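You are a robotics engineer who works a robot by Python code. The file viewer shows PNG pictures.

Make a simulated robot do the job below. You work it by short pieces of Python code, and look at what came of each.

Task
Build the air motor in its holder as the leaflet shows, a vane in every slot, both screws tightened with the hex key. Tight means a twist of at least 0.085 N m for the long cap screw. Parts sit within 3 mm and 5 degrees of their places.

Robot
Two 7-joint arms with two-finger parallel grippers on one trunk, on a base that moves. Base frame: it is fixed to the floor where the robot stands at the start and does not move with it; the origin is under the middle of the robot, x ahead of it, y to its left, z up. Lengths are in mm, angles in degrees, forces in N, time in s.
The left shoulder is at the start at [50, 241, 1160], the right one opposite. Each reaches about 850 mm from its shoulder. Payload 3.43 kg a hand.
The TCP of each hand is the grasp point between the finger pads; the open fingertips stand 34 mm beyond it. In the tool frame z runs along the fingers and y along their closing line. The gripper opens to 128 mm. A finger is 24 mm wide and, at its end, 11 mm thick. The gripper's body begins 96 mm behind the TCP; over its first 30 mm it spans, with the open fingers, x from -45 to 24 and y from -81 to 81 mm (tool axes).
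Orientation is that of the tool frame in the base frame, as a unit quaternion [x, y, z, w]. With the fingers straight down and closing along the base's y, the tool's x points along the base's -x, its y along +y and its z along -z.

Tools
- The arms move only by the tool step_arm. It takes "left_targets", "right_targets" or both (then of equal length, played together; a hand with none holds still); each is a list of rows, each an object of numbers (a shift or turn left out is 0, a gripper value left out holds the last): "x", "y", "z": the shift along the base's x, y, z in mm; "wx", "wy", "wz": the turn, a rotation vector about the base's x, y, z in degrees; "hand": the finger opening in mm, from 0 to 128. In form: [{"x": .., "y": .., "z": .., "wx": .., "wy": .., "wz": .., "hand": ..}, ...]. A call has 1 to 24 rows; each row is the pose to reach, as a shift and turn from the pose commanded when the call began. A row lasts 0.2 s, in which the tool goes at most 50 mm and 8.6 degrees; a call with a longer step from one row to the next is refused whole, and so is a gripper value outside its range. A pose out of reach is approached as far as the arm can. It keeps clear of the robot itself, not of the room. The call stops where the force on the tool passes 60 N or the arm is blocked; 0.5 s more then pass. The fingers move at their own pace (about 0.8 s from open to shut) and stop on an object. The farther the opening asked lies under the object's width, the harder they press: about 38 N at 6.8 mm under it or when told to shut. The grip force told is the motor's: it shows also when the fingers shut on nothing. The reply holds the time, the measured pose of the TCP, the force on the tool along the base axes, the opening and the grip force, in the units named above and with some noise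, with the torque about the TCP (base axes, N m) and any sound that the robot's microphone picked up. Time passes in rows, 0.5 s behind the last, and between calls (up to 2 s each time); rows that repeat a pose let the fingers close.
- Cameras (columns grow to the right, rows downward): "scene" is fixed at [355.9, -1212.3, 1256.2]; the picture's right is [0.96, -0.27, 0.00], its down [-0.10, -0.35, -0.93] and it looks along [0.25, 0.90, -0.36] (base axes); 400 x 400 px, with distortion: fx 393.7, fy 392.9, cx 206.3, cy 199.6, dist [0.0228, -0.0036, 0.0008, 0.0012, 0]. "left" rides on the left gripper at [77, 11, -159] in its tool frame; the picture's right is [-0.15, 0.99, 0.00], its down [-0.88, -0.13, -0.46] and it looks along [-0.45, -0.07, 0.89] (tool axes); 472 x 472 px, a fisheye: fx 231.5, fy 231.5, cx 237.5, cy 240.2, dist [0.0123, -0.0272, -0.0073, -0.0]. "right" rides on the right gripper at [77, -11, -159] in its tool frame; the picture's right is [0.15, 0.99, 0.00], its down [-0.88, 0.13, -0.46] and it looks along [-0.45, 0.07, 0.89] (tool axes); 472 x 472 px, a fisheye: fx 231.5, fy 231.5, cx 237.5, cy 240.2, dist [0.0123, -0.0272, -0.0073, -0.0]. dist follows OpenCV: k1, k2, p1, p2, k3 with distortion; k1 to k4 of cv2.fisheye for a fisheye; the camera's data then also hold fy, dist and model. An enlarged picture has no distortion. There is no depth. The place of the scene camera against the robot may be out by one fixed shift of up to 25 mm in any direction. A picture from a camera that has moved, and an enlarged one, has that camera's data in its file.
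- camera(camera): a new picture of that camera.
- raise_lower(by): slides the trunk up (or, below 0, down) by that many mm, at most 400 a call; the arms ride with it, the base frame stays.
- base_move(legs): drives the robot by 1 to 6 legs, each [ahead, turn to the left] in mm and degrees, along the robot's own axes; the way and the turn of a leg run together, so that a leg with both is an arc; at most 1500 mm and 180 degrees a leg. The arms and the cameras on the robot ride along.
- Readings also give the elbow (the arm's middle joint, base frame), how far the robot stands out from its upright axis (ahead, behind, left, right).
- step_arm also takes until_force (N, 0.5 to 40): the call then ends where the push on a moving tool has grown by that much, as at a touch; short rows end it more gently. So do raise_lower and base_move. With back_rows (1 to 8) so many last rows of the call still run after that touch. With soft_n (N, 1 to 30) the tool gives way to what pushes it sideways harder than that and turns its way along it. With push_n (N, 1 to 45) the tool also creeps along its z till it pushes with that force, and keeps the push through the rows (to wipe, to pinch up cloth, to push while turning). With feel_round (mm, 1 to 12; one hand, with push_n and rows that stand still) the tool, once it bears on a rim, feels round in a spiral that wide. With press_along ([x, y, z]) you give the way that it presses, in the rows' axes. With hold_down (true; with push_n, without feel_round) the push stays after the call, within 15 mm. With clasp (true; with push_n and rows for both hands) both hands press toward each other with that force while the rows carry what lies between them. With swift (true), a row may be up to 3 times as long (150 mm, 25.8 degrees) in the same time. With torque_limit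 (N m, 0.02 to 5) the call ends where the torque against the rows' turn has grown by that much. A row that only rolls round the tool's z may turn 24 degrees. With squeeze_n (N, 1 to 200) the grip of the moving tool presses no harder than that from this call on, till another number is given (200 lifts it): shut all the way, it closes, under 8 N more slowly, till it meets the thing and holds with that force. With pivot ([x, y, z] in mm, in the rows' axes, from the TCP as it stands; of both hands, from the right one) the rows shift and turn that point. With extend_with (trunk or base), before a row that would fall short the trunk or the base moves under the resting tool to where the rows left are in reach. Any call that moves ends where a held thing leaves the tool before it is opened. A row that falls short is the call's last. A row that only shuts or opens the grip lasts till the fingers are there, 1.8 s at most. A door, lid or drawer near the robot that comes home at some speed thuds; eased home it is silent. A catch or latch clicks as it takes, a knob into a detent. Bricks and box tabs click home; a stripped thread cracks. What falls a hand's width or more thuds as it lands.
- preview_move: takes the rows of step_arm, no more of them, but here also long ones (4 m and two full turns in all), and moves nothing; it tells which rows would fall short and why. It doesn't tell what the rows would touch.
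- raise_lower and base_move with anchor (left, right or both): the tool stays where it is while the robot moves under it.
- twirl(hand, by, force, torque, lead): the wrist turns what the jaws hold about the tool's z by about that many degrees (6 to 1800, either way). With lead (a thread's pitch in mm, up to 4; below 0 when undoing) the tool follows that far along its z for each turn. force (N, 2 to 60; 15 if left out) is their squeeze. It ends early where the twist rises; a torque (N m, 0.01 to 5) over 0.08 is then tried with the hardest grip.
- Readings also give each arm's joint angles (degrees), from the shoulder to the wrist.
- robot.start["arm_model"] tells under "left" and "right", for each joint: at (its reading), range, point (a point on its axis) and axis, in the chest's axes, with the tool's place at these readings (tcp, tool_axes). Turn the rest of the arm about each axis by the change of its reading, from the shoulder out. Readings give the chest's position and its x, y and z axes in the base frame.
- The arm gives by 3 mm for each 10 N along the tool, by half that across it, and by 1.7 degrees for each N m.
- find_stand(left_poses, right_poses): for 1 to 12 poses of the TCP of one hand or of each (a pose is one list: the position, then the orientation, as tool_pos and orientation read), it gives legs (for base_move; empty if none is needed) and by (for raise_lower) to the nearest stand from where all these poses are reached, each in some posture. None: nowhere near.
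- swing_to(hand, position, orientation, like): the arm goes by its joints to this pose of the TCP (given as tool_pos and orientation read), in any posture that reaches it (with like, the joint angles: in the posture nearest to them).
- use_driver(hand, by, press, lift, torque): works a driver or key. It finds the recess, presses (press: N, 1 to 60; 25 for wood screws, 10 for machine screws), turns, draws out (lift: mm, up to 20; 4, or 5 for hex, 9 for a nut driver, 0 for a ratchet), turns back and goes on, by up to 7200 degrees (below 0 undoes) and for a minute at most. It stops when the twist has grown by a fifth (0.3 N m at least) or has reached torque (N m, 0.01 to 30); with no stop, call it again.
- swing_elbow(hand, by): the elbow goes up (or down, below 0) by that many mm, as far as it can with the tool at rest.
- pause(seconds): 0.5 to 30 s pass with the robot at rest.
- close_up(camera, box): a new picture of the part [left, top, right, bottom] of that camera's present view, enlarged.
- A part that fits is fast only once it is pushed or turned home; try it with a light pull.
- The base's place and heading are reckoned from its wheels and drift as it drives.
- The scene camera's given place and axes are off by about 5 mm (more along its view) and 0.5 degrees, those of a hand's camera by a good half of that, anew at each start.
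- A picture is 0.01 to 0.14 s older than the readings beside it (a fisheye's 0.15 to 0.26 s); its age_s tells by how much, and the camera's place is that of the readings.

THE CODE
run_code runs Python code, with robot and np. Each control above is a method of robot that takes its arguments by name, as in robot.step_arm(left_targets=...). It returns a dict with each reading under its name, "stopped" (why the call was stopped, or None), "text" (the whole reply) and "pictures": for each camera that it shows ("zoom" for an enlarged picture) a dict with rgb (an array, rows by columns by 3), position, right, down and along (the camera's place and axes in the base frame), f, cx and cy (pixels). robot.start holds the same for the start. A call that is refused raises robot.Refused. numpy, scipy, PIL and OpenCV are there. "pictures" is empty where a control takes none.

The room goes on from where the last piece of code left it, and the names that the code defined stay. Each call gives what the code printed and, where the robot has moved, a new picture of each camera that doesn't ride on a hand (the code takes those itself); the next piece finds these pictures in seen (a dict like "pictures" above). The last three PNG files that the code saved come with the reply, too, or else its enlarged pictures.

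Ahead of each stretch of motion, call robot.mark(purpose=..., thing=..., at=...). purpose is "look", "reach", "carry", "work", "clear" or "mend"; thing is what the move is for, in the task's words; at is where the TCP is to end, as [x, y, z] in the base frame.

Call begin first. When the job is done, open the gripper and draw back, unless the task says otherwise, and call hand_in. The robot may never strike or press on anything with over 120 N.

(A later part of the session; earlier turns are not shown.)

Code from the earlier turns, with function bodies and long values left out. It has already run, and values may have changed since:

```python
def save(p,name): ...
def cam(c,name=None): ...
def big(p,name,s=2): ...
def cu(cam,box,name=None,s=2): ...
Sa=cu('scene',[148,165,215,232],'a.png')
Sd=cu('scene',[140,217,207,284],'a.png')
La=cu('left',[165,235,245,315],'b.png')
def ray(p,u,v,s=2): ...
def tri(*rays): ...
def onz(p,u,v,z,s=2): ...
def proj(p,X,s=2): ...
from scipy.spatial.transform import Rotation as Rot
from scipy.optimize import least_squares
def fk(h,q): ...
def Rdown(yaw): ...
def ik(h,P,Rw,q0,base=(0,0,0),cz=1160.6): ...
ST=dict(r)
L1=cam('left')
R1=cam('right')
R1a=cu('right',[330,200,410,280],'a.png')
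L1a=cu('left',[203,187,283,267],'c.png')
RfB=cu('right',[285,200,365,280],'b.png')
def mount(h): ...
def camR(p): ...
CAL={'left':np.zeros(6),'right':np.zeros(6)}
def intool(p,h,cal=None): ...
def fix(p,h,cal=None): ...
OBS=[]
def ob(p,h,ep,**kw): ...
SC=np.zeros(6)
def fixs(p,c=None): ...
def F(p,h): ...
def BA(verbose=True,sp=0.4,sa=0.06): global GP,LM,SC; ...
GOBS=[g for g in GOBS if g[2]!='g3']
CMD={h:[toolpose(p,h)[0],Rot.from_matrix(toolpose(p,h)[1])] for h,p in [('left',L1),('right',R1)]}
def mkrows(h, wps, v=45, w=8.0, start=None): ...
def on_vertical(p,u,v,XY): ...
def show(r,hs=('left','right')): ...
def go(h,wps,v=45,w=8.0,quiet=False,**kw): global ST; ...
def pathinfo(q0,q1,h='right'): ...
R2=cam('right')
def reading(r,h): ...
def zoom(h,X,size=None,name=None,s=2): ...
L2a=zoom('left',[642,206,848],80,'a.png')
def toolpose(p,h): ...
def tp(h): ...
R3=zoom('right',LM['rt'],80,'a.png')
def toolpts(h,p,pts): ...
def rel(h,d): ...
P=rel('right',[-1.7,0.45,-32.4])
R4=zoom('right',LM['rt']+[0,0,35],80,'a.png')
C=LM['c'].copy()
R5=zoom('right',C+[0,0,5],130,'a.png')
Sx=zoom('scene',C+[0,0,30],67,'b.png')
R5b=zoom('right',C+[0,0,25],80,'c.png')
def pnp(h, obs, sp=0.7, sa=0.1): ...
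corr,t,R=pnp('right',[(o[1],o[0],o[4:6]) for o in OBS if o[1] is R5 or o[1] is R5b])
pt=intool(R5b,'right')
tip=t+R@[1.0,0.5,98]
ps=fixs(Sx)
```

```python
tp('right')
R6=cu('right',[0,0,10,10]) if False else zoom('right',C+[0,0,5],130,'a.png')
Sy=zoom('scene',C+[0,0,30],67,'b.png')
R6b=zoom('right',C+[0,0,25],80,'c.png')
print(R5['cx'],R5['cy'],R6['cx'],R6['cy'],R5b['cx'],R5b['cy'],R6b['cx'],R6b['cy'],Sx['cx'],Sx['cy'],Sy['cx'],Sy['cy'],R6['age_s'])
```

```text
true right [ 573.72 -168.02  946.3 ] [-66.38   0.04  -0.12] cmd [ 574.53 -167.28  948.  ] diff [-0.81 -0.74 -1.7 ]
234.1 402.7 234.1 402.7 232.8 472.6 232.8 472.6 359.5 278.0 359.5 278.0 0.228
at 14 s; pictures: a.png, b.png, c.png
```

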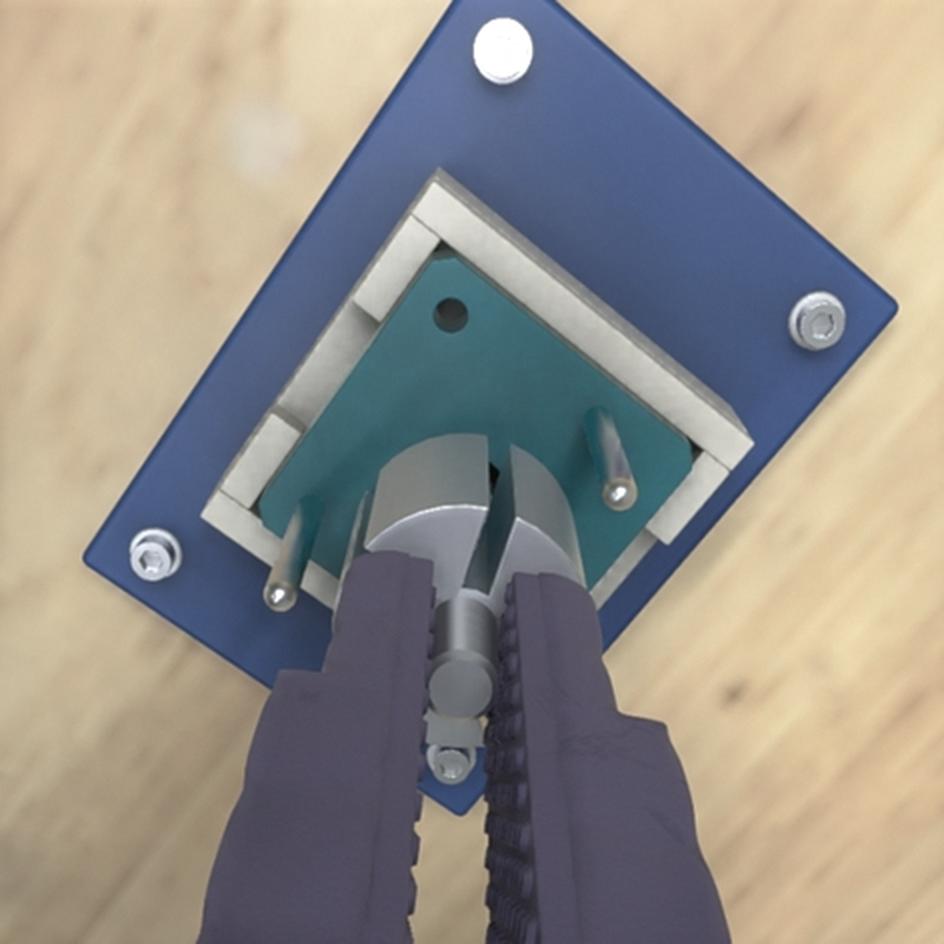

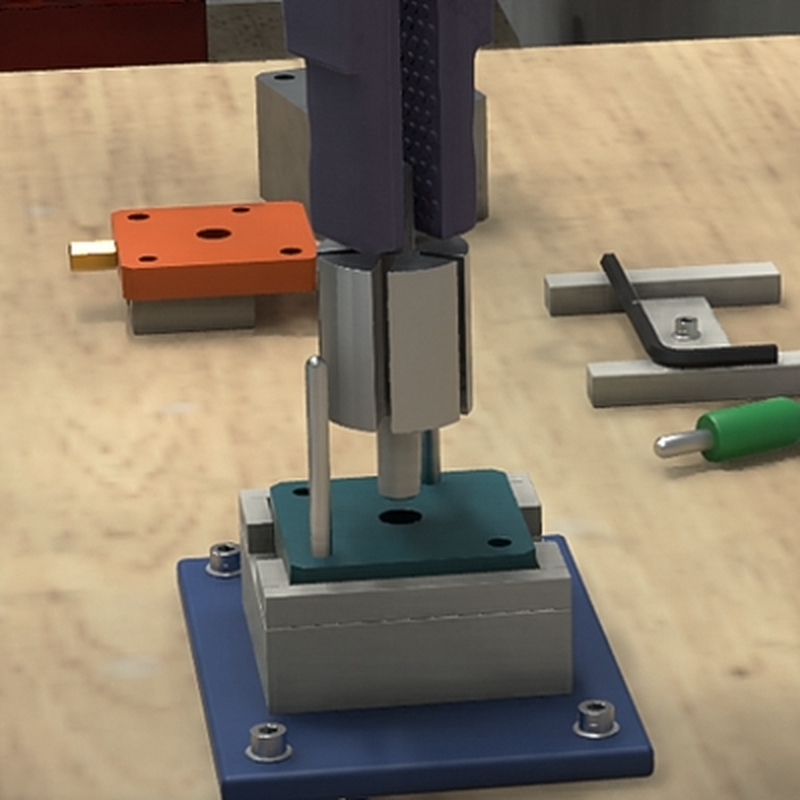

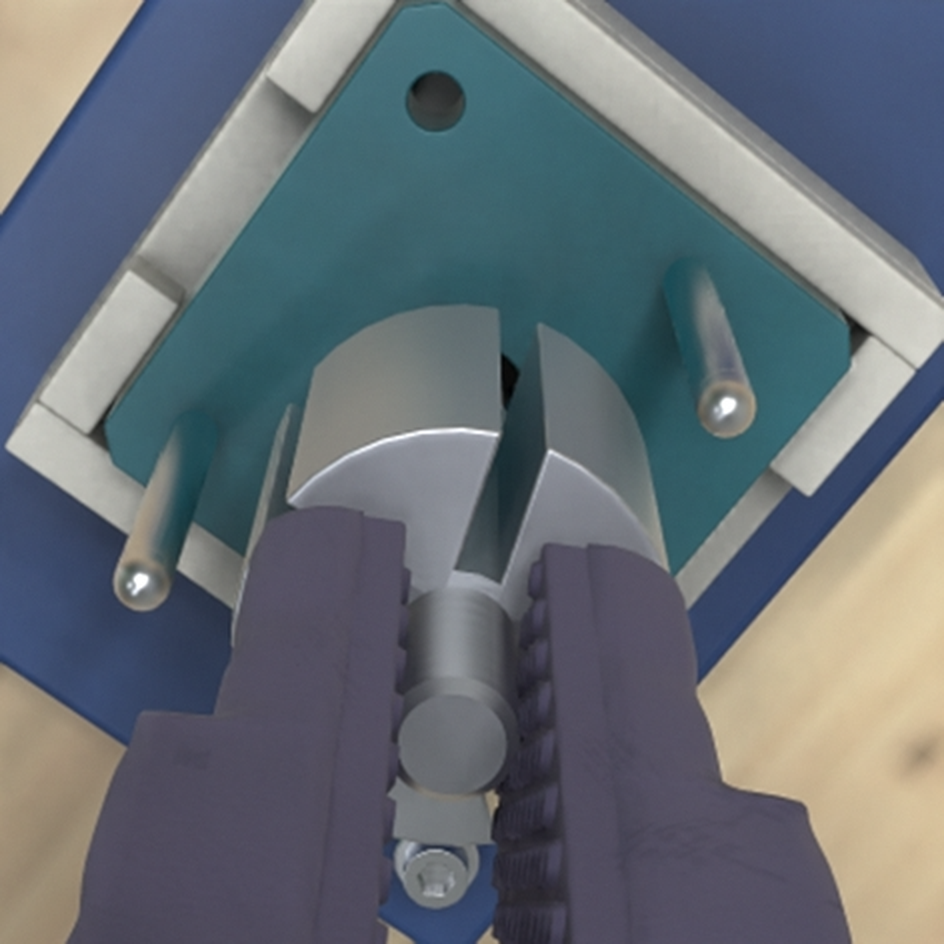

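```python
r=robot.pause(seconds=0.5); ST.update(r); show(r)
tp('right'); tp('left')
R6=zoom('right',C+[0,0,5],130,'a.png')
Sy=zoom('scene',C+[0,0,30],67,'b.png')
R6b=zoom('right',C+[0,0,25],80,'c.png')
print(R5['cx'],R5['cy'],R6['cx'],R6['cy'],R5b['cx'],R5b['cy'],R6b['cx'],R6b['cy'],Sx['cx'],Sx['cy'],Sy['cx'],Sy['cy'],R6['age_s'])
```

```text
left [642.6, 207.4, 950.5] yaw,ry,rx [ 9.1  0.  -0. ] F [-0.4, -0.6, -0.2] T [0.01, -0.01, -0.01] w 85.7 g 0.0 q [ 101.   67.  -99.  109.  -85.   90. -116.]
right [574.8, -168.4, 946.6] yaw,ry,rx [-66.2   0.2  -0. ] F [0.4, 0.3, -1.7] T [-0.01, 0.03, 0.0] w 9.1 g 38.4 q [ 93.  20. -89.  94. -87.  92. -53.]
['time_s: 14.6', 'robot x, y, heading: [151.1, -19.3, -13.7]', 'chest position: [150.6, -18.3, 1157.8]'] None
 true right [ 573.8  -167.95  946.29] [-66.33   0.04  -0.11] cmd [ 574.53 -167.28  948.  ] diff [-0.73 -0.68 -1.71]
 true left [642.32 206.76 948.11] [ 9.22 -0.    0.02] cmd [641. 206. 950.] diff [ 1.32  0.76 -1.89]
234.1 402.7 234.1 402.7 232.8 472.6 232.8 472.6 359.5 278.0 359.5 278.0 0.235
at 15 s; pictures: scene, a.png, b.png, c.png
```

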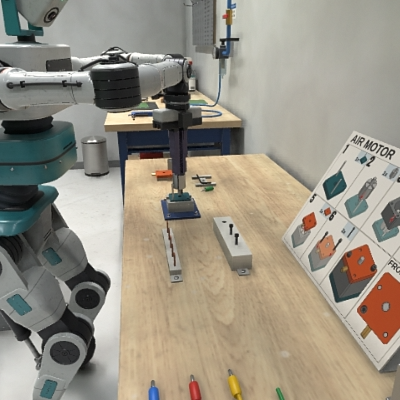

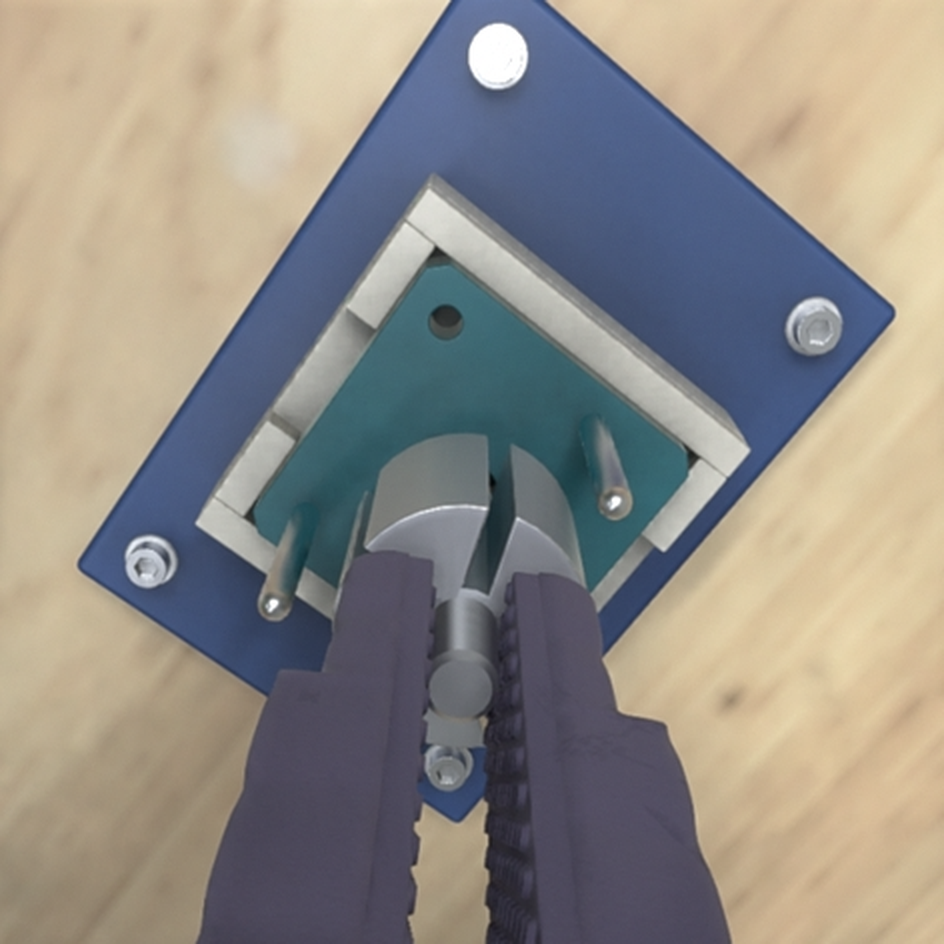

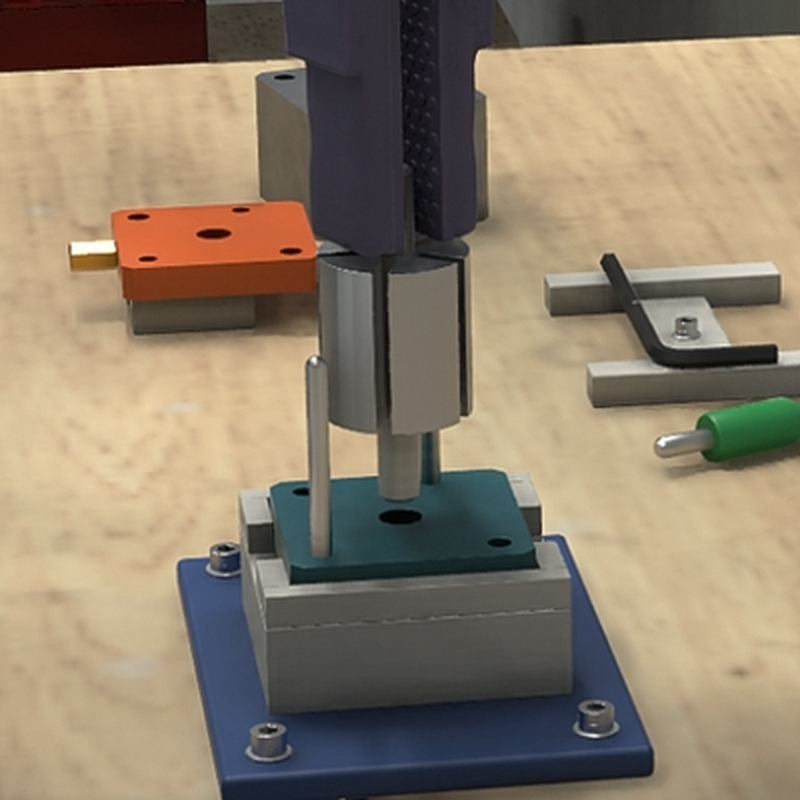

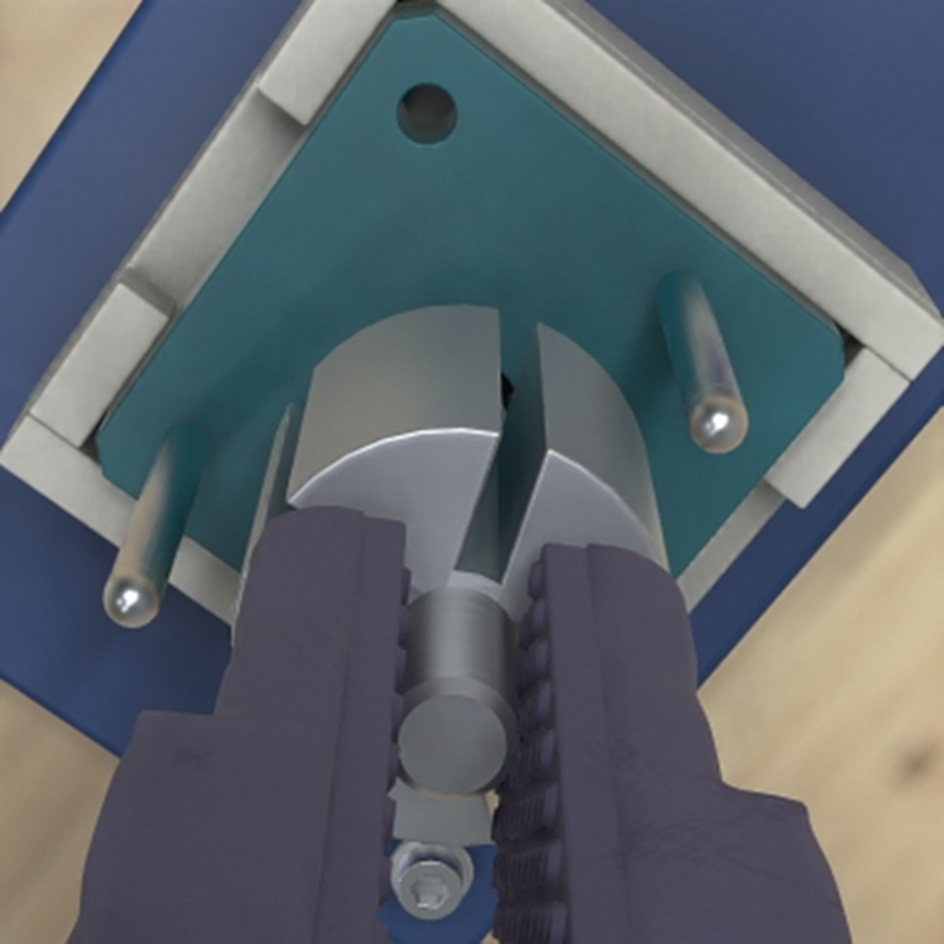

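```python
OBS=[o for o in OBS if o[1] is not R5 and o[1] is not R5b]
ob(R6,'right',1,b3=(498,55),b4=(816,329),b1=(147,566),knot=(730,697),w1=(195,522),w3=(429,183),w4=(750,449))
ob(R6b,'right',1,s1=(427,113),pA=(131,600),pB=(719,424),b2=(430,889))
LOOSE={tuple(R1['position']):2,tuple(L1['position']):2,tuple(R2['position']):3,tuple(R3['position']):6}
def BA(verbose=True,sp=0.3,sa=0.04):
    global SC,LM,GP
    names=sorted({o[0] for o in OBS}); names=[n for n in names if len({tuple(o[1]['position']) for o in OBS if o[0]==n})>=2]
    obs=[o for o in OBS if o[0] in names]
    views=sorted({tuple(o[1]['position']) for o in obs if o[2]!='scene'})
    lw=np.array([LOOSE.get(v,1) for v in views])[:,None]
    X0=np.array([tri(*[ray(F(o[1],o[2]),o[4],o[5]) for o in obs if o[0]==n])[0] for n in names])
    x0=np.r_[CAL['left'],CAL['right'],SC,0,0,0,GP.ravel(),X0.ravel(),np.zeros(6*len(views))]; nl=36+X0.size
    g3=GP[3].copy()
    def f(x,det=False):
        cal={'left':x[0:6],'right':x[6:12]}; sc=x[12:18]; od=x[18:21]; g=dict(zip(['tip','g1','g2','g3','g4'],x[21:36].reshape(5,3))); X=dict(zip(names,x[36:nl].reshape(-1,3))); V=dict(zip(views,x[nl:].reshape(-1,6)))
        res=[]; cache={}
        Ro=Rot.from_euler('z',od[2],degrees=True).as_matrix()
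        for n,p,h,ep,u,v in obs:
            if id(p) not in cache:
                cache[id(p)]=fixs(p,sc) if h=='scene' else fixs(fix(p,h,cal[h]),V[tuple(p['position'])])
            P=X[n] if ep==1 else Ro@X[n]+[od[0],od[1],0]
            res.append((proj(cache[id(p)],P)-[u,v])/(2.0 if n in('knot','rv','rv2') else 1.0))
        for h,p,n,sx,sy,uv in GOBS:
            res.append((proj(intool(p,h,cal[h]),g[n]*[sx,sy,1])-uv)/(1.5 if n=='tip' else 1.0))
        if det: return res
        pr=np.r_[x[0:3]/3,x[3:6]/.4,x[6:9]/3,x[9:12]/.4,sc[:3]/15,sc[3:]/.5,od/[4,4,.5],(g['tip']-[11.8,64.9,34])/[.3,.2,.3],g['g3']-g3,(x[nl:].reshape(-1,6)/[sp,sp,sp,sa,sa,sa]/lw).ravel()]
        return np.r_[np.ravel(res),pr]
    s=least_squares(f,x0,loss='soft_l1',f_scale=2,x_scale='jac',max_nfev=30)
    x=s.x; CAL['left']=x[0:6]; CAL['right']=x[6:12]; SC=x[12:18]; LM=dict(zip(names,x[36:nl].reshape(-1,3))); GP=x[21:36].reshape(5,3)
    print('L',x[0:6]);print('R',x[6:12]);print('S',SC,'od',x[18:21],'tip',GP[0])
    r=np.array(f(x,True)); print('rms',np.sqrt((r**2).mean()),[( (obs+GOBS)[i][0],(obs+GOBS)[i][2],r[i].round(1).tolist()) for i in np.argsort(-np.abs(r).max(1))[:5]])
    if verbose:
        for i,n in enumerate(names): print(n,LM[n])
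        for v,d in zip(views,x[nl:].reshape(-1,6)): print(np.array(v),d)
BA()
corr,t,R=pnp('right',[(o[1],o[0],o[4:6]) for o in OBS if o[1] is R6 or o[1] is R6b])
pt=intool(R6b,'right'); print('shaft top',onz(pt,452,742,18),'edges',onz(pt,500,433,38),onz(pt,498,308,77.7),onz(pt,550,451,38),onz(pt,541,323,77.7))
tip=t+R@[0.8,0.4,98.5]; print('tip',tip,'hole',LM['c'])
ps=fixs(Sy); print('stub',on_vertical(ps,400.5,493,LM['c']),'hole',on_vertical(ps,400,516,LM['c']))
```

```text
L [-0.01 -3.3   3.84 -0.42  0.21  0.22]
R [-1.96  1.9   0.31  0.17 -0.2   0.07]
S [ 12.1   13.3  -12.25  -0.29   0.25   0.25] od [ 1.04  0.26 -0.2 ] tip [11.69 65.   33.96]
rms 0.628337295844675 [('b2', 'right', [2.6, -0.4]), ('w1', 'scene', [0.4, 2.3]), ('rt', 'right', [0.0, -2.2]), ('right', 'tip', [-0.6, -2.2]), ('b2', 'left', [-0.4, 2.0])]
b1 [ 531.03 -220.75  813.56]
b2 [ 606.65 -227.74  813.31]
b3 [ 541.34 -105.46  813.63]
b4 [ 616.58 -112.26  813.6 ]
c [ 574.16 -166.64  841.7 ]
c1 [560.22 152.52 822.35]
c2 [598.31 107.06 822.1 ]
cA [556.49 110.77 822.25]
cB [591.2  151.24 822.24]
cc [579.21 129.78 822.23]
h1 [619.84 230.6  840.34]
h2 [668.24 196.36 840.04]
hA [626.97 189.32 839.98]
hB [650.19 237.34 840.11]
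k5 [689.    54.35 815.76]
kb [704.08  52.36 808.63]
knot [ 653.16 -185.28  799.67]
pA [ 551.35 -185.57  888.88]
pB [ 586.07 -145.09  888.97]
rt [ 647.77 -353.99  894.95]
rv [ 511.88 -299.53  806.94]
rv2 [ 651.46 -311.99  806.65]
s1 [ 555.05 -143.79  841.99]
s2 [ 593.08 -189.41  841.67]
sc1 [ 641.39 -423.53  860.08]
sc2 [ 636.92 -473.48  860.02]
v1 [ 494.81 -490.4   842.34]
v2 [ 498.47 -450.62  842.25]
v3 [ 501.99 -410.8   842.24]
v4 [ 505.65 -370.95  842.43]
v5 [ 509.08 -331.42  842.94]
w1 [ 535.12 -198.69  838.26]
w2 [ 606.71 -205.32  837.6 ]
w3 [ 541.65 -127.3   837.57]
w4 [ 612.38 -134.22  838.34]
[ 226.4  -25.2 1319.4] [ 0.08  0.1  -0.01  0.01 -0.    0.02]
[ 283.7 -369.  1246.7] [-0.08 -0.1  -0.17  0.01  0.02 -0.01]
[ 337.5 -444.3 1246.5] [-0.58  0.28  0.43 -0.04  0.    0.07]
[ 363.2  -97.3 1319. ] [-0.34  0.6   0.04  0.04 -0.   -0.01]
[ 526.5 -338.4 1168.8] [-0.37  0.95 -0.6   0.08  0.    0.04]
[ 532.9 -102.  1105.6] [ 0.44 -0.39 -0.05 -0.03 -0.02  0.  ]
[ 564.5  205.5 1107.9] [-0.15  0.    0.18 -0.    0.01 -0.02]
[ 591.1 -303.4 1103.4] [ 1.61  0.83  0.47 -0.09  0.43  0.21]
pnp [ 0.45 -0.29 -0.11 -0.06 -0.02 -0.01] res [-0.3  0.3  1.4 -0.5 -0.5  0.5  0.   2.2 -0.5  0.7  0.6  1.6 -0.4 -0.2
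 -0.4 -0.4  0.3 -0.2  0.2 -0.1 -0.2 -1.6] tool [ 574.3  -168.41  946.27]
shaft top [ 0.86 -0.07 18.  ] edges [18.72  0.93 38.  ] [18.92  1.05 77.7 ] [17.88  5.   38.  ] [18.14  5.14 77.7 ]
tip [ 574.32 -167.8   847.77] hole [ 574.16 -166.64  841.7 ]
stub [ 574.46 -166.7   847.61] hole [ 574.18 -166.65  841.73]
at 15 s; pictures: none, as the robot has not moved
```

```python
P=rel('right',[-0.1,1.15,0])
r=go('right',[(P+[0,0,-2],None,None),(P+[0,0,-29],None,None,6)],until_force=6)
tp('right')
Sy=zoom('scene',C+[0,0,30],67,'b.png')
```

```text
right [573.5, -166.5, 919.6] yaw,ry,rx [-66.2   0.1  -0.1] F [-0.6, -0.4, -3.3] T [-0.05, -0.04, -0.03] w 9.1 g 38.5 q [ 90.  20. -90.  94. -90.  90. -53.]
['time_s: 16.9', "right joints allow a turn about the tool's z of: [220.0, -120.0]", 'robot x, y, heading: [151.1, -19.3, -13.7]', 'chest position: [150.6, -18.3, 1157.8]'] None
 true right [ 573.41 -166.54  919.01] [-66.21  -0.02  -0.17] cmd [ 574.43 -166.13  919.  ] diff [-1.03 -0.41  0.01]
at 17 s; pictures: scene, b.png
```

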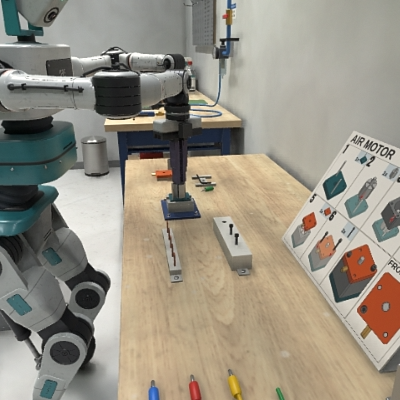

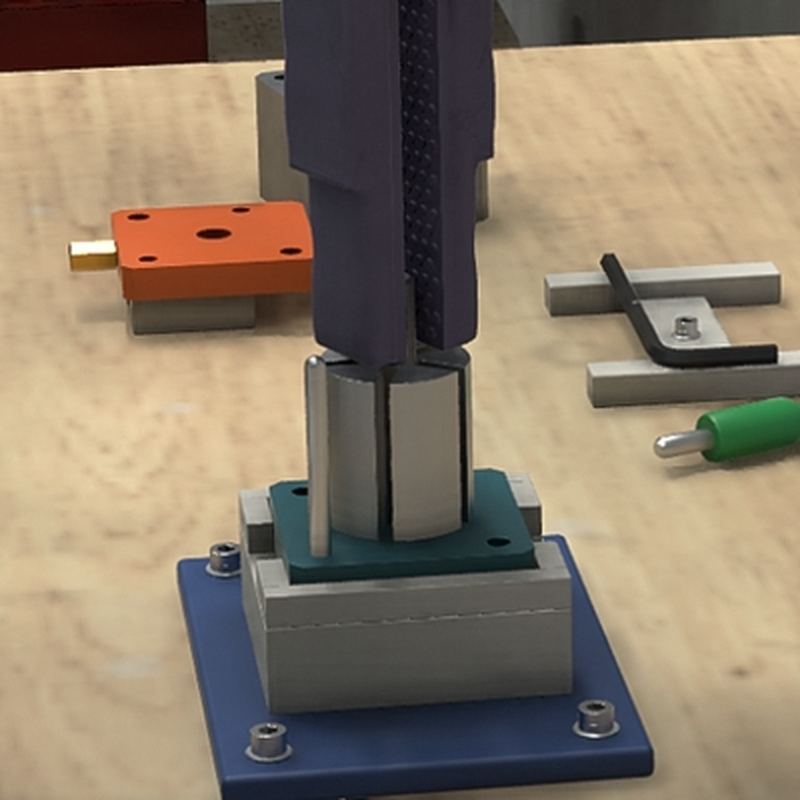

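```python
p=fix(L2a,'left'); zh=840.1
def circ(P):
    P=np.array(P)[:,:2]; A=np.c_[2*P,np.ones(len(P))]; s=np.linalg.lstsq(A,(P**2).sum(1),rcond=None)[0]; return s[:2],np.sqrt(s[2]+s[:2]@s[:2])
bc,br=circ([onz(p,*uv,zh) for uv in [(520,301),(714,488),(518,682),(322,495),(357,385),(680,384)]])
H={n:onz(p,*uv,zh)[:2] for n,uv in dict(A=(304,329),s1=(713,262),B=(761,552),s2=(375,709),k1=(241,259),k2=(755,175),k3=(788,198),k4=(836,682),k5=(811,712),k6=(345,783),k7=(312,762),k8=(219,293)).items()}
hc=(H['s1']+H['s2'])/2; hyaw=np.degrees(np.arctan2(*(H['s1']-H['s2'])[::-1]))-135
Rz=lambda a: np.array([[np.cos(np.radians(a)),-np.sin(np.radians(a))],[np.sin(np.radians(a)),np.cos(np.radians(a))]])
print(hc,hyaw,{n:(Rz(-hyaw)@(v-hc)).round(1).tolist() for n,v in H.items()},'bore',Rz(-hyaw)@(bc-hc),br)
print('pin hole',np.linalg.norm(onz(p,277,329,zh)-onz(p,332,329,zh)),'screw hole',np.linalg.norm(onz(p,680,262,zh)-onz(p,747,262,zh)))
p=fix(R6b,'right'); print('pin',np.linalg.norm(onz(p,690,424,889)-onz(p,748,424,889)))
p=fix(RfB,'right'); print('vane',np.linalg.norm(onz(p,175,244,842.9)-onz(p,231,244,842.9)),np.linalg.norm(onz(p,203,237,842.9)-onz(p,203,250,842.9)))
ps=fixs(Sd); print([on_vertical(ps,*uv,LM['v1']+[-.5,-5.5,0]) for uv in [(402,451),(420,450),(407,589),(424,588)]])
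Sv=zoom('scene',LM['v3']-[0,0,10],45,'a.png')
```

```text
[644.19 213.52] 9.671668209781217 {'A': [-20.9, -20.9], 's1': [-20.9, 20.9], 'B': [10.0, 22.5], 's2': [20.9, -20.9], 'k1': [-28.8, -25.9], 'k2': [-28.7, 26.0], 'k3': [-26.0, 29.0], 'k4': [25.9, 29.0], 'k5': [29.0, 25.9], 'k6': [29.0, -25.7], 'k7': [25.9, -28.8], 'k8': [-25.9, -28.7]} bore [ 0.07 -2.08] 20.503933640533127
pin hole 5.5902236091233455 screw hole 6.7401854573891455
pin 4.916299421312718
vane 10.537556642789589 2.641893260523582
[array([ 492.52, -495.58,  842.72]), array([ 495.56, -496.13,  842.74]), array([ 492.48, -495.58,  815.36]), array([ 495.39, -496.1 ,  815.39])]
at 17 s; pictures: a.png
```

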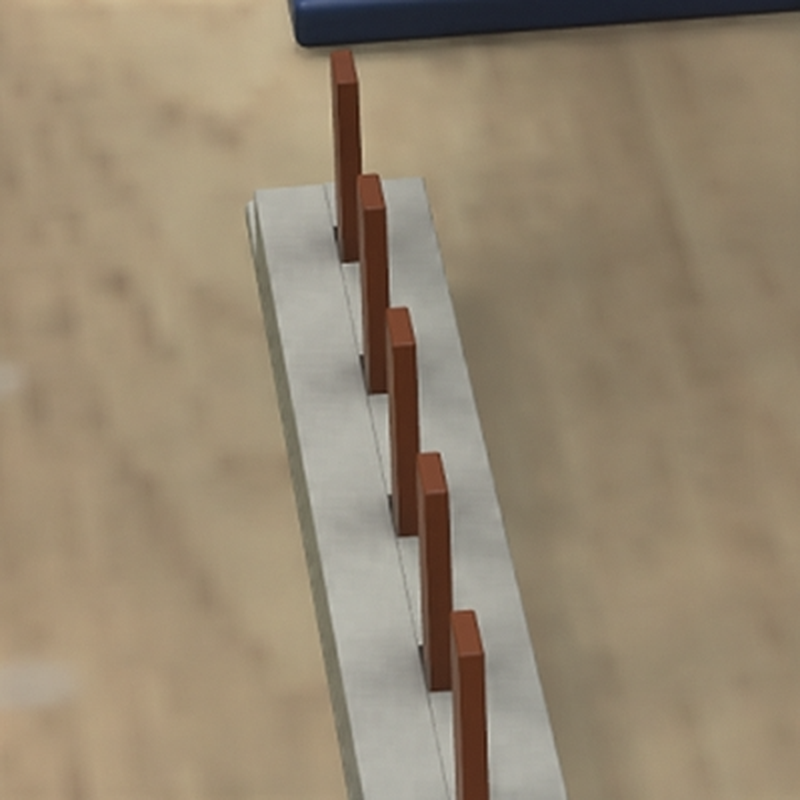

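```python
def go2(lw,rw,v=45,w=8.0,**kw):
    a,ea=mkrows('left',lw,v,w); b,eb=mkrows('right',rw,v,w); n=max(len(a),len(b))
    a+= [dict(a[-1]) for _ in range(n-len(a))]; b+=[dict(b[-1]) for _ in range(n-len(b))]
    r=robot.step_arm(left_targets=a,right_targets=b,**kw); ST.update(r); CMD['left']=ea; CMD['right']=eb
    if r['stopped']:
        for h in CMD: CMD[h]=[np.array(r[h+'_tool_pos'],float),Rot.from_quat(r[h+'_orientation'])]
    show(r); return r
P=rel('right',[0,0,-1.5])
r=go('right',[(P,None,None)])
robot.mark(purpose="clear",thing="rotor",at=[455,-430,965])
r=go('right',[(P,None,15),(P+[0,0,12],None,15),(P+[0,0,35],None,15)])
robot.mark(purpose="reach",thing="housing",at=[644.2,213.5,848])
PL=rel('left',[1.9,6.7,-100])
r=go2([(PL+[0,0,55],Rdown(9.7),76,3),(PL+[0,0,4],None,76,3),(PL,None,76),(PL,None,76)],
      [((560,-195,965),Rdown(-70),15),((460,-420,965),Rdown(-94),15,6),((455,-430,965),Rdown(-95.25),15)])
tp('left')
L3=zoom('left',[644.2,213.5,840],130,'a.png')
Sy=zoom('scene',C+[0,0,30],67,'b.png')
```

```text
right [573.4, -166.5, 919.4] yaw,ry,rx [-66.2   0.1  -0.1] F [1.1, -1.2, 1.2] T [-0.07, -0.09, -0.04] w 9.1 g 38.1 q [ 90.  20. -90.  94. -90.  90. -53.]
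['time_s: 17.2', "right joints allow a turn about the tool's z of: [220.0, -120.0]", 'robot x, y, heading: [151.1, -19.3, -13.7]', 'chest position: [150.4, -18.2, 1157.9]'] None
right [573.3, -166.5, 952.6] yaw,ry,rx [-66.2   0.2  -0. ] F [-0.8, 0.5, 0.7] T [-0.02, 0.02, 0.0] w 15.0 g 0.1 q [ 93.  20. -88.  94. -87.  93. -53.]
['time_s: 19.7', "right joints allow a turn about the tool's z of: [220.0, -110.0]", 'robot x, y, heading: [151.1, -19.3, -13.7]', 'chest position: [150.5, -18.2, 1157.8]'] None
left [644.1, 214.9, 850.3] yaw,ry,rx [ 9.8 -0.1  0. ] F [0.1, 0.8, 0.0] T [-0.01, 0.0, 0.02] w 76.7 g 0.2 q [  90.   67. -103.  107.  -94.   77. -116.]
right [455.6, -429.4, 964.5] yaw,ry,rx [-95.1   0.   -0. ] F [-0.2, 0.0, 0.2] T [0.04, -0.01, 0.01] w 15.0 g 0.1 q [ 93.  71. -86. 116. -86.  96. -53.]
['time_s: 22.4', "left joints allow a turn about the tool's z of: [50.0, -280.0]", "right joints allow a turn about the tool's z of: [220.0, -120.0]", 'robot x, y, heading: [151.1, -19.3, -13.7]', 'chest position: [150.0, -17.6, 1158.4]'] None
 true left [643.49 214.31 849.2 ] [9.73 0.07 0.  ] cmd [642.9 212.7 850. ] diff [ 0.59  1.61 -0.8 ]
at 22 s; pictures: scene, a.png, b.png
```

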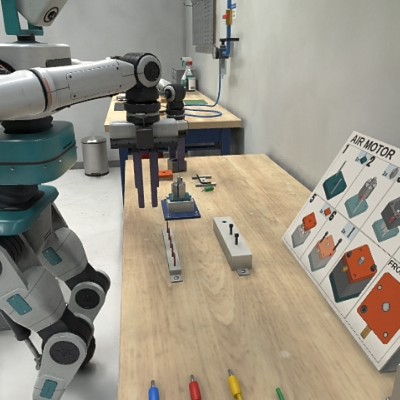

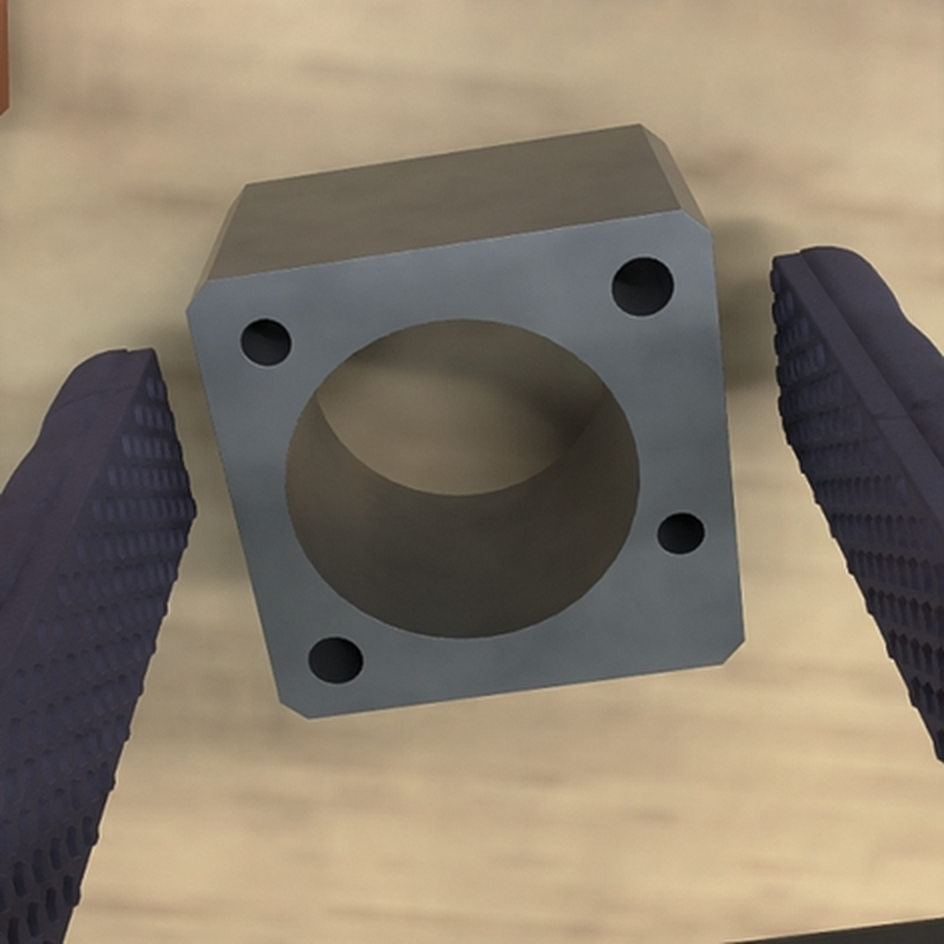

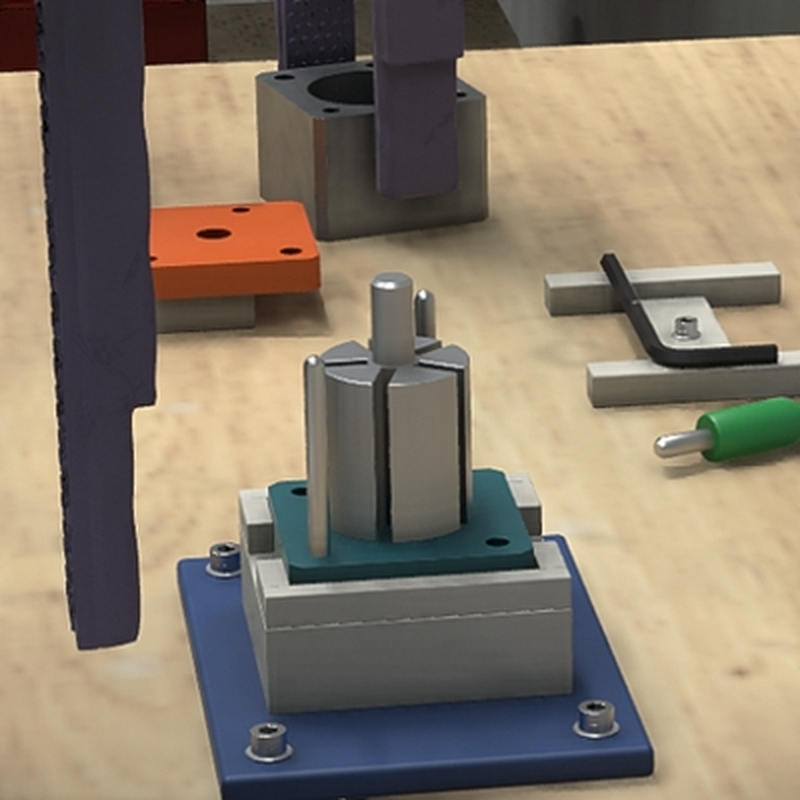

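```python
ob(L3,'left',1,hA=(266,342),h1=(643,286),hB=(681,533),h2=(336,660))
BA(False)
pt=intool(L3,'left'); print([onz(pt,*uv,9.2) for uv in [(266,342),(643,286),(681,533),(336,660)]])
C=LM['c'].copy(); byaw=np.degrees(np.arctan2(*(LM['s1']-LM['s2'])[1::-1]))-135; print(C,byaw,np.degrees(np.arctan2(*(LM['pB']-LM['pA'])[1::-1]))-np.degrees(np.arctan2(43.4,30.9)))
r=go('left',[(None,None,0)])
robot.mark(purpose="carry",thing="housing",at=[574,-166.6,891])
r=go('left',[(PL+[0,0,12],None,None),(PL+[-2,-8,50],None,None),(PL+[-8,-35,82],Rdown(8),None),(PL+[-15,-72,105],Rdown(6.5),None),((617,100,970),Rdown(5),None),((577,-148,972),Rdown(-5),None),((573.5,-166,966),Rdown(-5.2),None),((573.3,-167.6,951),None,None),((573.3,-167.6,948),None,None),(None,None,None),(None,None,None)])
tp('left')
L4=zoom('left',C+[-15,0,5],150,'a.png')
Sy=zoom('scene',C+[0,0,30],67,'b.png')
L4b=zoom('left',C+[-20,0,10],80,'c.png')
```

```text
L [ 0.23 -3.34  3.73 -0.43  0.16  0.23]
R [-1.77  1.96  0.22  0.18 -0.24  0.09]
S [ 11.39  12.62 -11.6   -0.32   0.22   0.22] od [ 1.23  0.25 -0.21] tip [11.7  65.05 33.96]
rms 0.6311667937198285 [('b2', 'right', [2.6, -0.4]), ('w1', 'scene', [0.3, 2.3]), ('rt', 'right', [0.1, -2.2]), ('b2', 'left', [-0.4, 2.0]), ('kb', 'scene', [0.7, 2.0])]
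[array([ 19.  , -20.67,   9.2 ]), array([19.03, 21.09,  9.2 ]), array([-11.79,  22.55,   9.2 ]), array([-22.69, -20.63,   9.2 ])]
[ 574.49 -166.6   841.45] -5.190730136217667 -5.198428391524807
left [644.1, 214.5, 850.3] yaw,ry,rx [ 9.6 -0.1 -0.1] F [-0.3, -1.2, 0.7] T [0.11, 0.0, -0.02] w 58.0 g 37.6 q [  90.   67. -103.  107.  -94.   77. -116.]
['time_s: 23.6', "left joints allow a turn about the tool's z of: [50.0, -280.0]", 'robot x, y, heading: [151.1, -19.3, -13.7]', 'chest position: [150.0, -17.6, 1158.4]'] None
left [574.2, -166.5, 948.3] yaw,ry,rx [-5.2  0.  -0. ] F [-0.8, 0.2, -5.2] T [-0.01, 0.02, -0.01] w 58.0 g 38.2 q [ 98.   4. -95.  81. -82.  87. -95.]
['time_s: 26.9', "left joints allow a turn about the tool's z of: [70.0, -290.0]", 'robot x, y, heading: [151.1, -19.3, -13.7]', 'chest position: [150.5, -18.0, 1159.0]'] None
 true left [ 573.15 -168.09  947.75] [-5.21 -0.1  -0.07] cmd [ 573.3 -167.6  948. ] diff [-0.15 -0.49 -0.25]
at 27 s; pictures: scene, a.png, b.png, c.png
```

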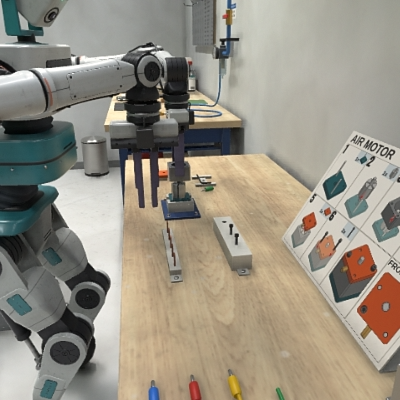

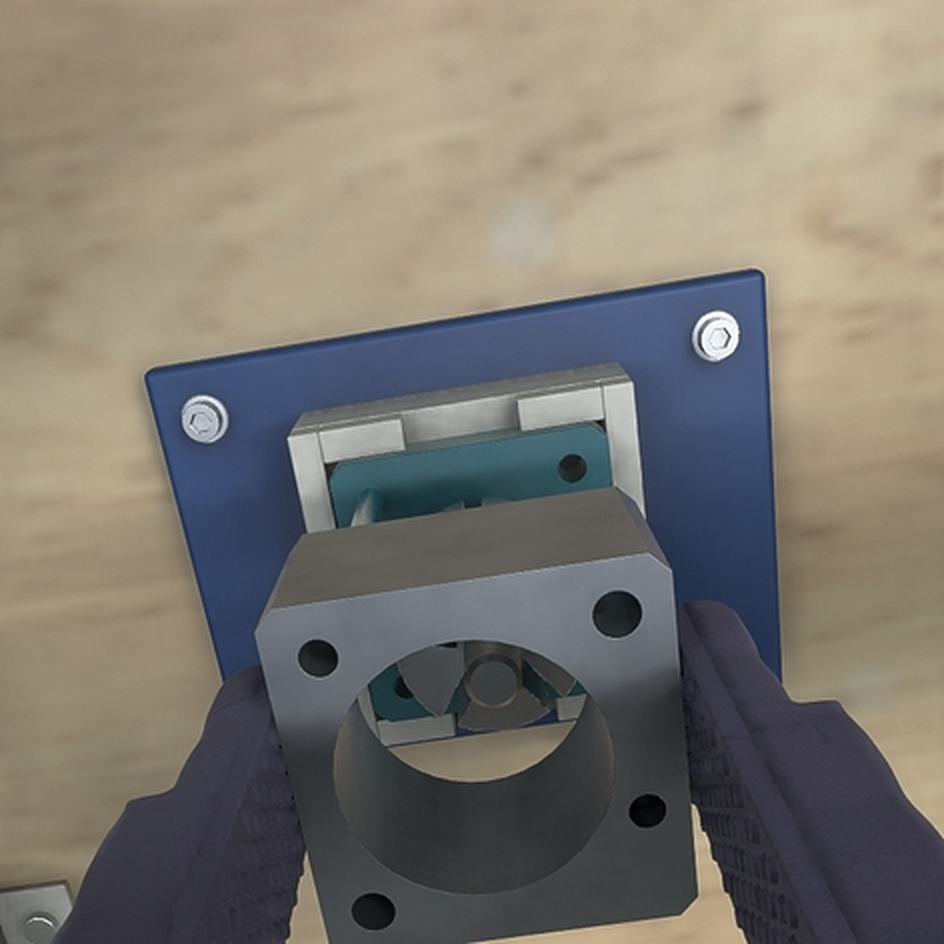

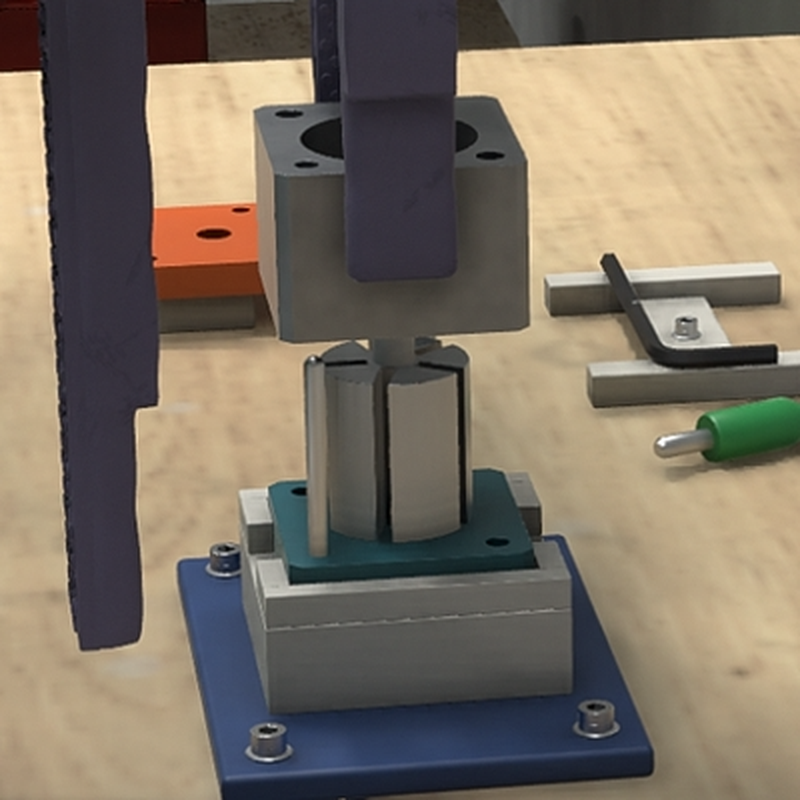

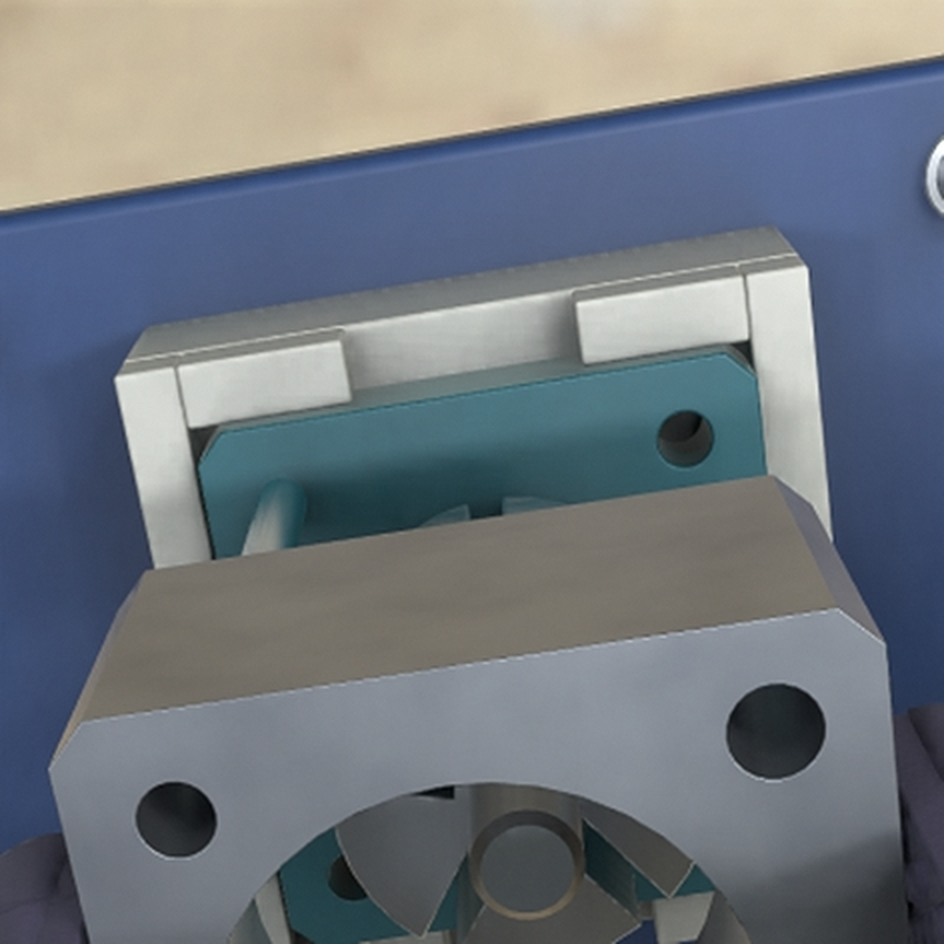

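```python
corr,t,R=pnp('left',[(L4,'b1',(201,423)),(L4,'b3',(719,338)),(L4b,'w1',(114,377)),(L4b,'w3',(808,265))])
def fitpose(obs,x0,prior=None):
    # obs: (corrected pic, local xyz, uv); x=[xyz, yaw, ry, rx]
    x0=np.array(x0,float)
    def f(x):
        R=Rot.from_euler('zyx',x[3:],degrees=True)
        r=np.ravel([proj(p,x[:3]+R.apply(X))-uv for p,X,uv in obs])
        return r if prior is None else np.r_[r,(x-x0)/prior]
    s=least_squares(f,x0,loss='soft_l1',f_scale=2); print('pose',s.x,'res',s.fun[:2*len(obs)].round(1)); return s.x
a,b,s_=corr(L4),corr(L4b),fixs(Sy)
hp=fitpose([(a,(10,22.5,0),(647,810)),(a,(21,-21,0),(373,912)),(b,(-21,-21,0),(176,819)),(b,(-21,21,0),(776,732)),(b,(-29,-26,0),(80,722)),(b,(-29,26,0),(838,608)),(b,(-29,-26,-40),(147,571)),(b,(-29,26,-40),(772,476)),(s_,(-21,21,0),(288,114)),(s_,(-21,-21,0),(306,164)),(s_,(21,-21,0),(490,155))],[574,-167,938,-5,0,0])
bp=fitpose([(b,(-21,21,0),(685,438)),(b,(-29,-26,0),(219,434)),(b,(-29,26,0),(727,350)),(b,(-26,-29,0),(198,463)),(b,(-26,29,0),(755,377)),(s_,(21,-21,0),(496,542)),(s_,(-21,-21,47.2),(315,365))],[574,-167,841.5,-5,0,0],[9,9,.2,9,.05,.05])
print('shaft',onz(b,527,867,901.3))
```

```text
pnp [-0.54  0.75  0.19  0.04  0.04 -0.03] res [-0.2 -0.2 -0.9  0.4 -0.2 -0.1  0.8 -0.1] tool [ 572.48 -167.27  947.87]
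pose [ 573.67 -167.39  936.97   -5.3    -0.04    0.08] res [-0.3  0.5  0.5 -1.   0.7  1.  -1.1  0.2  1.4 -0.5 -0.7  0.4 -0.3  0.4
  0.1 -0.4 -0.8 -0.4 -1.5  0.4 -2.3 -0.5]
pose [ 574.02 -165.88  841.2    -5.08    0.01    0.01] res [-0.5  0.   1.3 -1.9 -2.7  1.  -0.5  2.8  1.8 -0.7  0.2 -0.5 -2.6 -1. ]
shaft [ 573.82 -165.76  901.3 ]
at 27 s; pictures: none, as the robot has not moved
```

```python
P=rel('left',[0.35,1.5,0])
r=go('left',[(P+[0,0,-1.5],Rdown(-5.0),None),(P+[0,0,-12],None,None,3),(P+[0,0,-58],None,None,9)],until_force=9)
tp('left')
Sy=zoom('scene',C+[0,0,30],67,'b.png')
```

```text
left [574.1, -164.3, 894.2] yaw,ry,rx [-5.2 -0.1 -0. ] F [-1.1, -0.3, 0.1] T [0.05, 0.13, 0.03] w 58.0 g 38.5 q [ 93.   4. -99.  81. -86.  82. -94.]
['time_s: 29.9', "left joints allow a turn about the tool's z of: [70.0, -270.0]", 'robot x, y, heading: [151.1, -19.3, -13.7]', 'chest position: [150.0, -17.7, 1159.1]'] None
 true left [ 574.7  -166.02  891.97] [-5.13 -0.11 -0.08] cmd [ 573.65 -166.1   890.  ] diff [1.05 0.08 1.97]
at 30 s; pictures: scene, b.png
```

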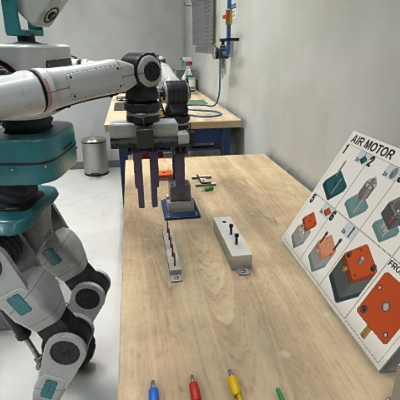

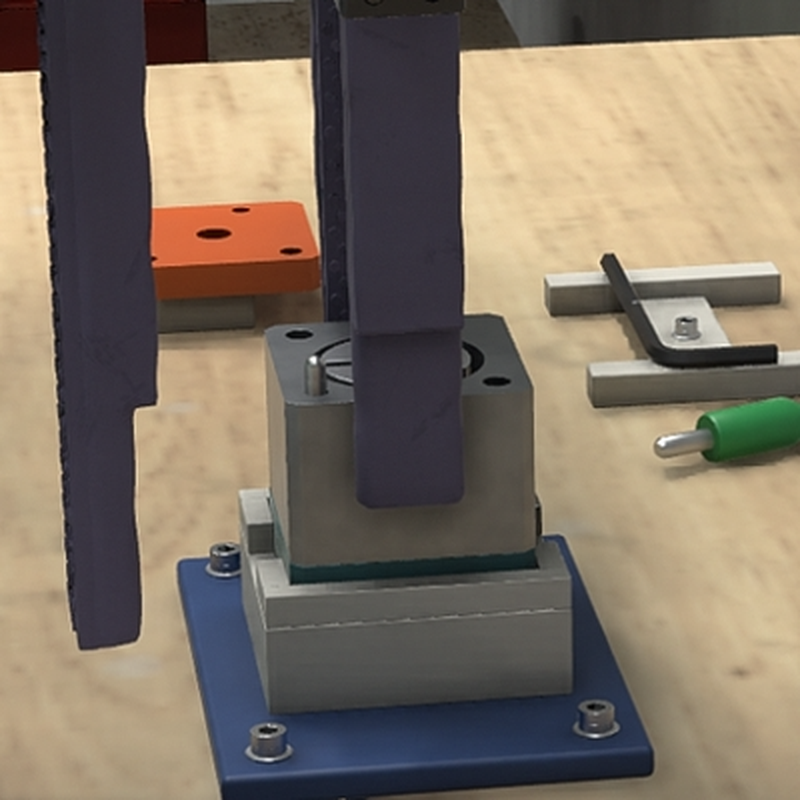

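```python
robot.mark(purpose="clear",thing="housing",at=[579,130,885])
P=CMD['left'][0].copy()
r=go('left',[(None,None,72)],quiet=True)
L5=zoom('left',C+[0,0,40],110,'a.png')
r=go('left',[(P+[0,0,30],None,76),(P+[0,2,62],None,76),(P+[1,40,72],None,76)],quiet=True)
YV=-95.25; tx=Rdown(YV).apply([1,0,0])
V=LM['v3']-6.2*tx; V[2]=842.2+34+9
robot.mark(purpose="reach",thing="vane",at=[V[0],V[1],866])
r=go2([((578,90,935),None,76),((578.6,128.5,895),Rdown(-5.2),76),((578.6,129,885),None,76)],
      [(V+[-3,0,12],None,15),(V+[0,0,1],None,15),(V,None,15)])
tp('right'); tp('left')
R7=zoom('right',LM['v3'],80,'b.png')
L6=zoom('left',LM['cc'],110,'c.png')
```

```text
left [578.1, 129.5, 882.3] yaw,ry,rx [-5.2 -0.1 -0. ] F [-0.5, 0.1, 0.3] T [-0.01, -0.03, -0.02] w 75.9 g 0.1 q [  93.   60. -101.  122.  -93.   82. -109.]
right [502.1, -417.5, 885.0] yaw,ry,rx [-95.1   0.   -0. ] F [-0.1, -0.1, -0.2] T [0.0, 0.01, 0.0] w 15.0 g 0.0 q [ 84.  62. -90. 108. -94.  86. -53.]
['time_s: 34.1', "left joints allow a turn about the tool's z of: [60.0, -280.0]", "right joints allow a turn about the tool's z of: [220.0, -120.0]", 'robot x, y, heading: [151.1, -19.3, -13.7]', 'chest position: [150.1, -17.8, 1158.5]'] None
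 true right [ 501.45 -417.54  884.67] [-95.23  -0.03  -0.12] cmd [ 501.55 -417.13  885.2 ] diff [-0.09 -0.41 -0.53]
 true left [579.07 130.29 882.96] [-5.12 -0.1  -0.11] cmd [578.6 129.  885. ] diff [ 0.47  1.29 -2.04]
at 34 s; pictures: scene, a.png, b.png, c.png
```

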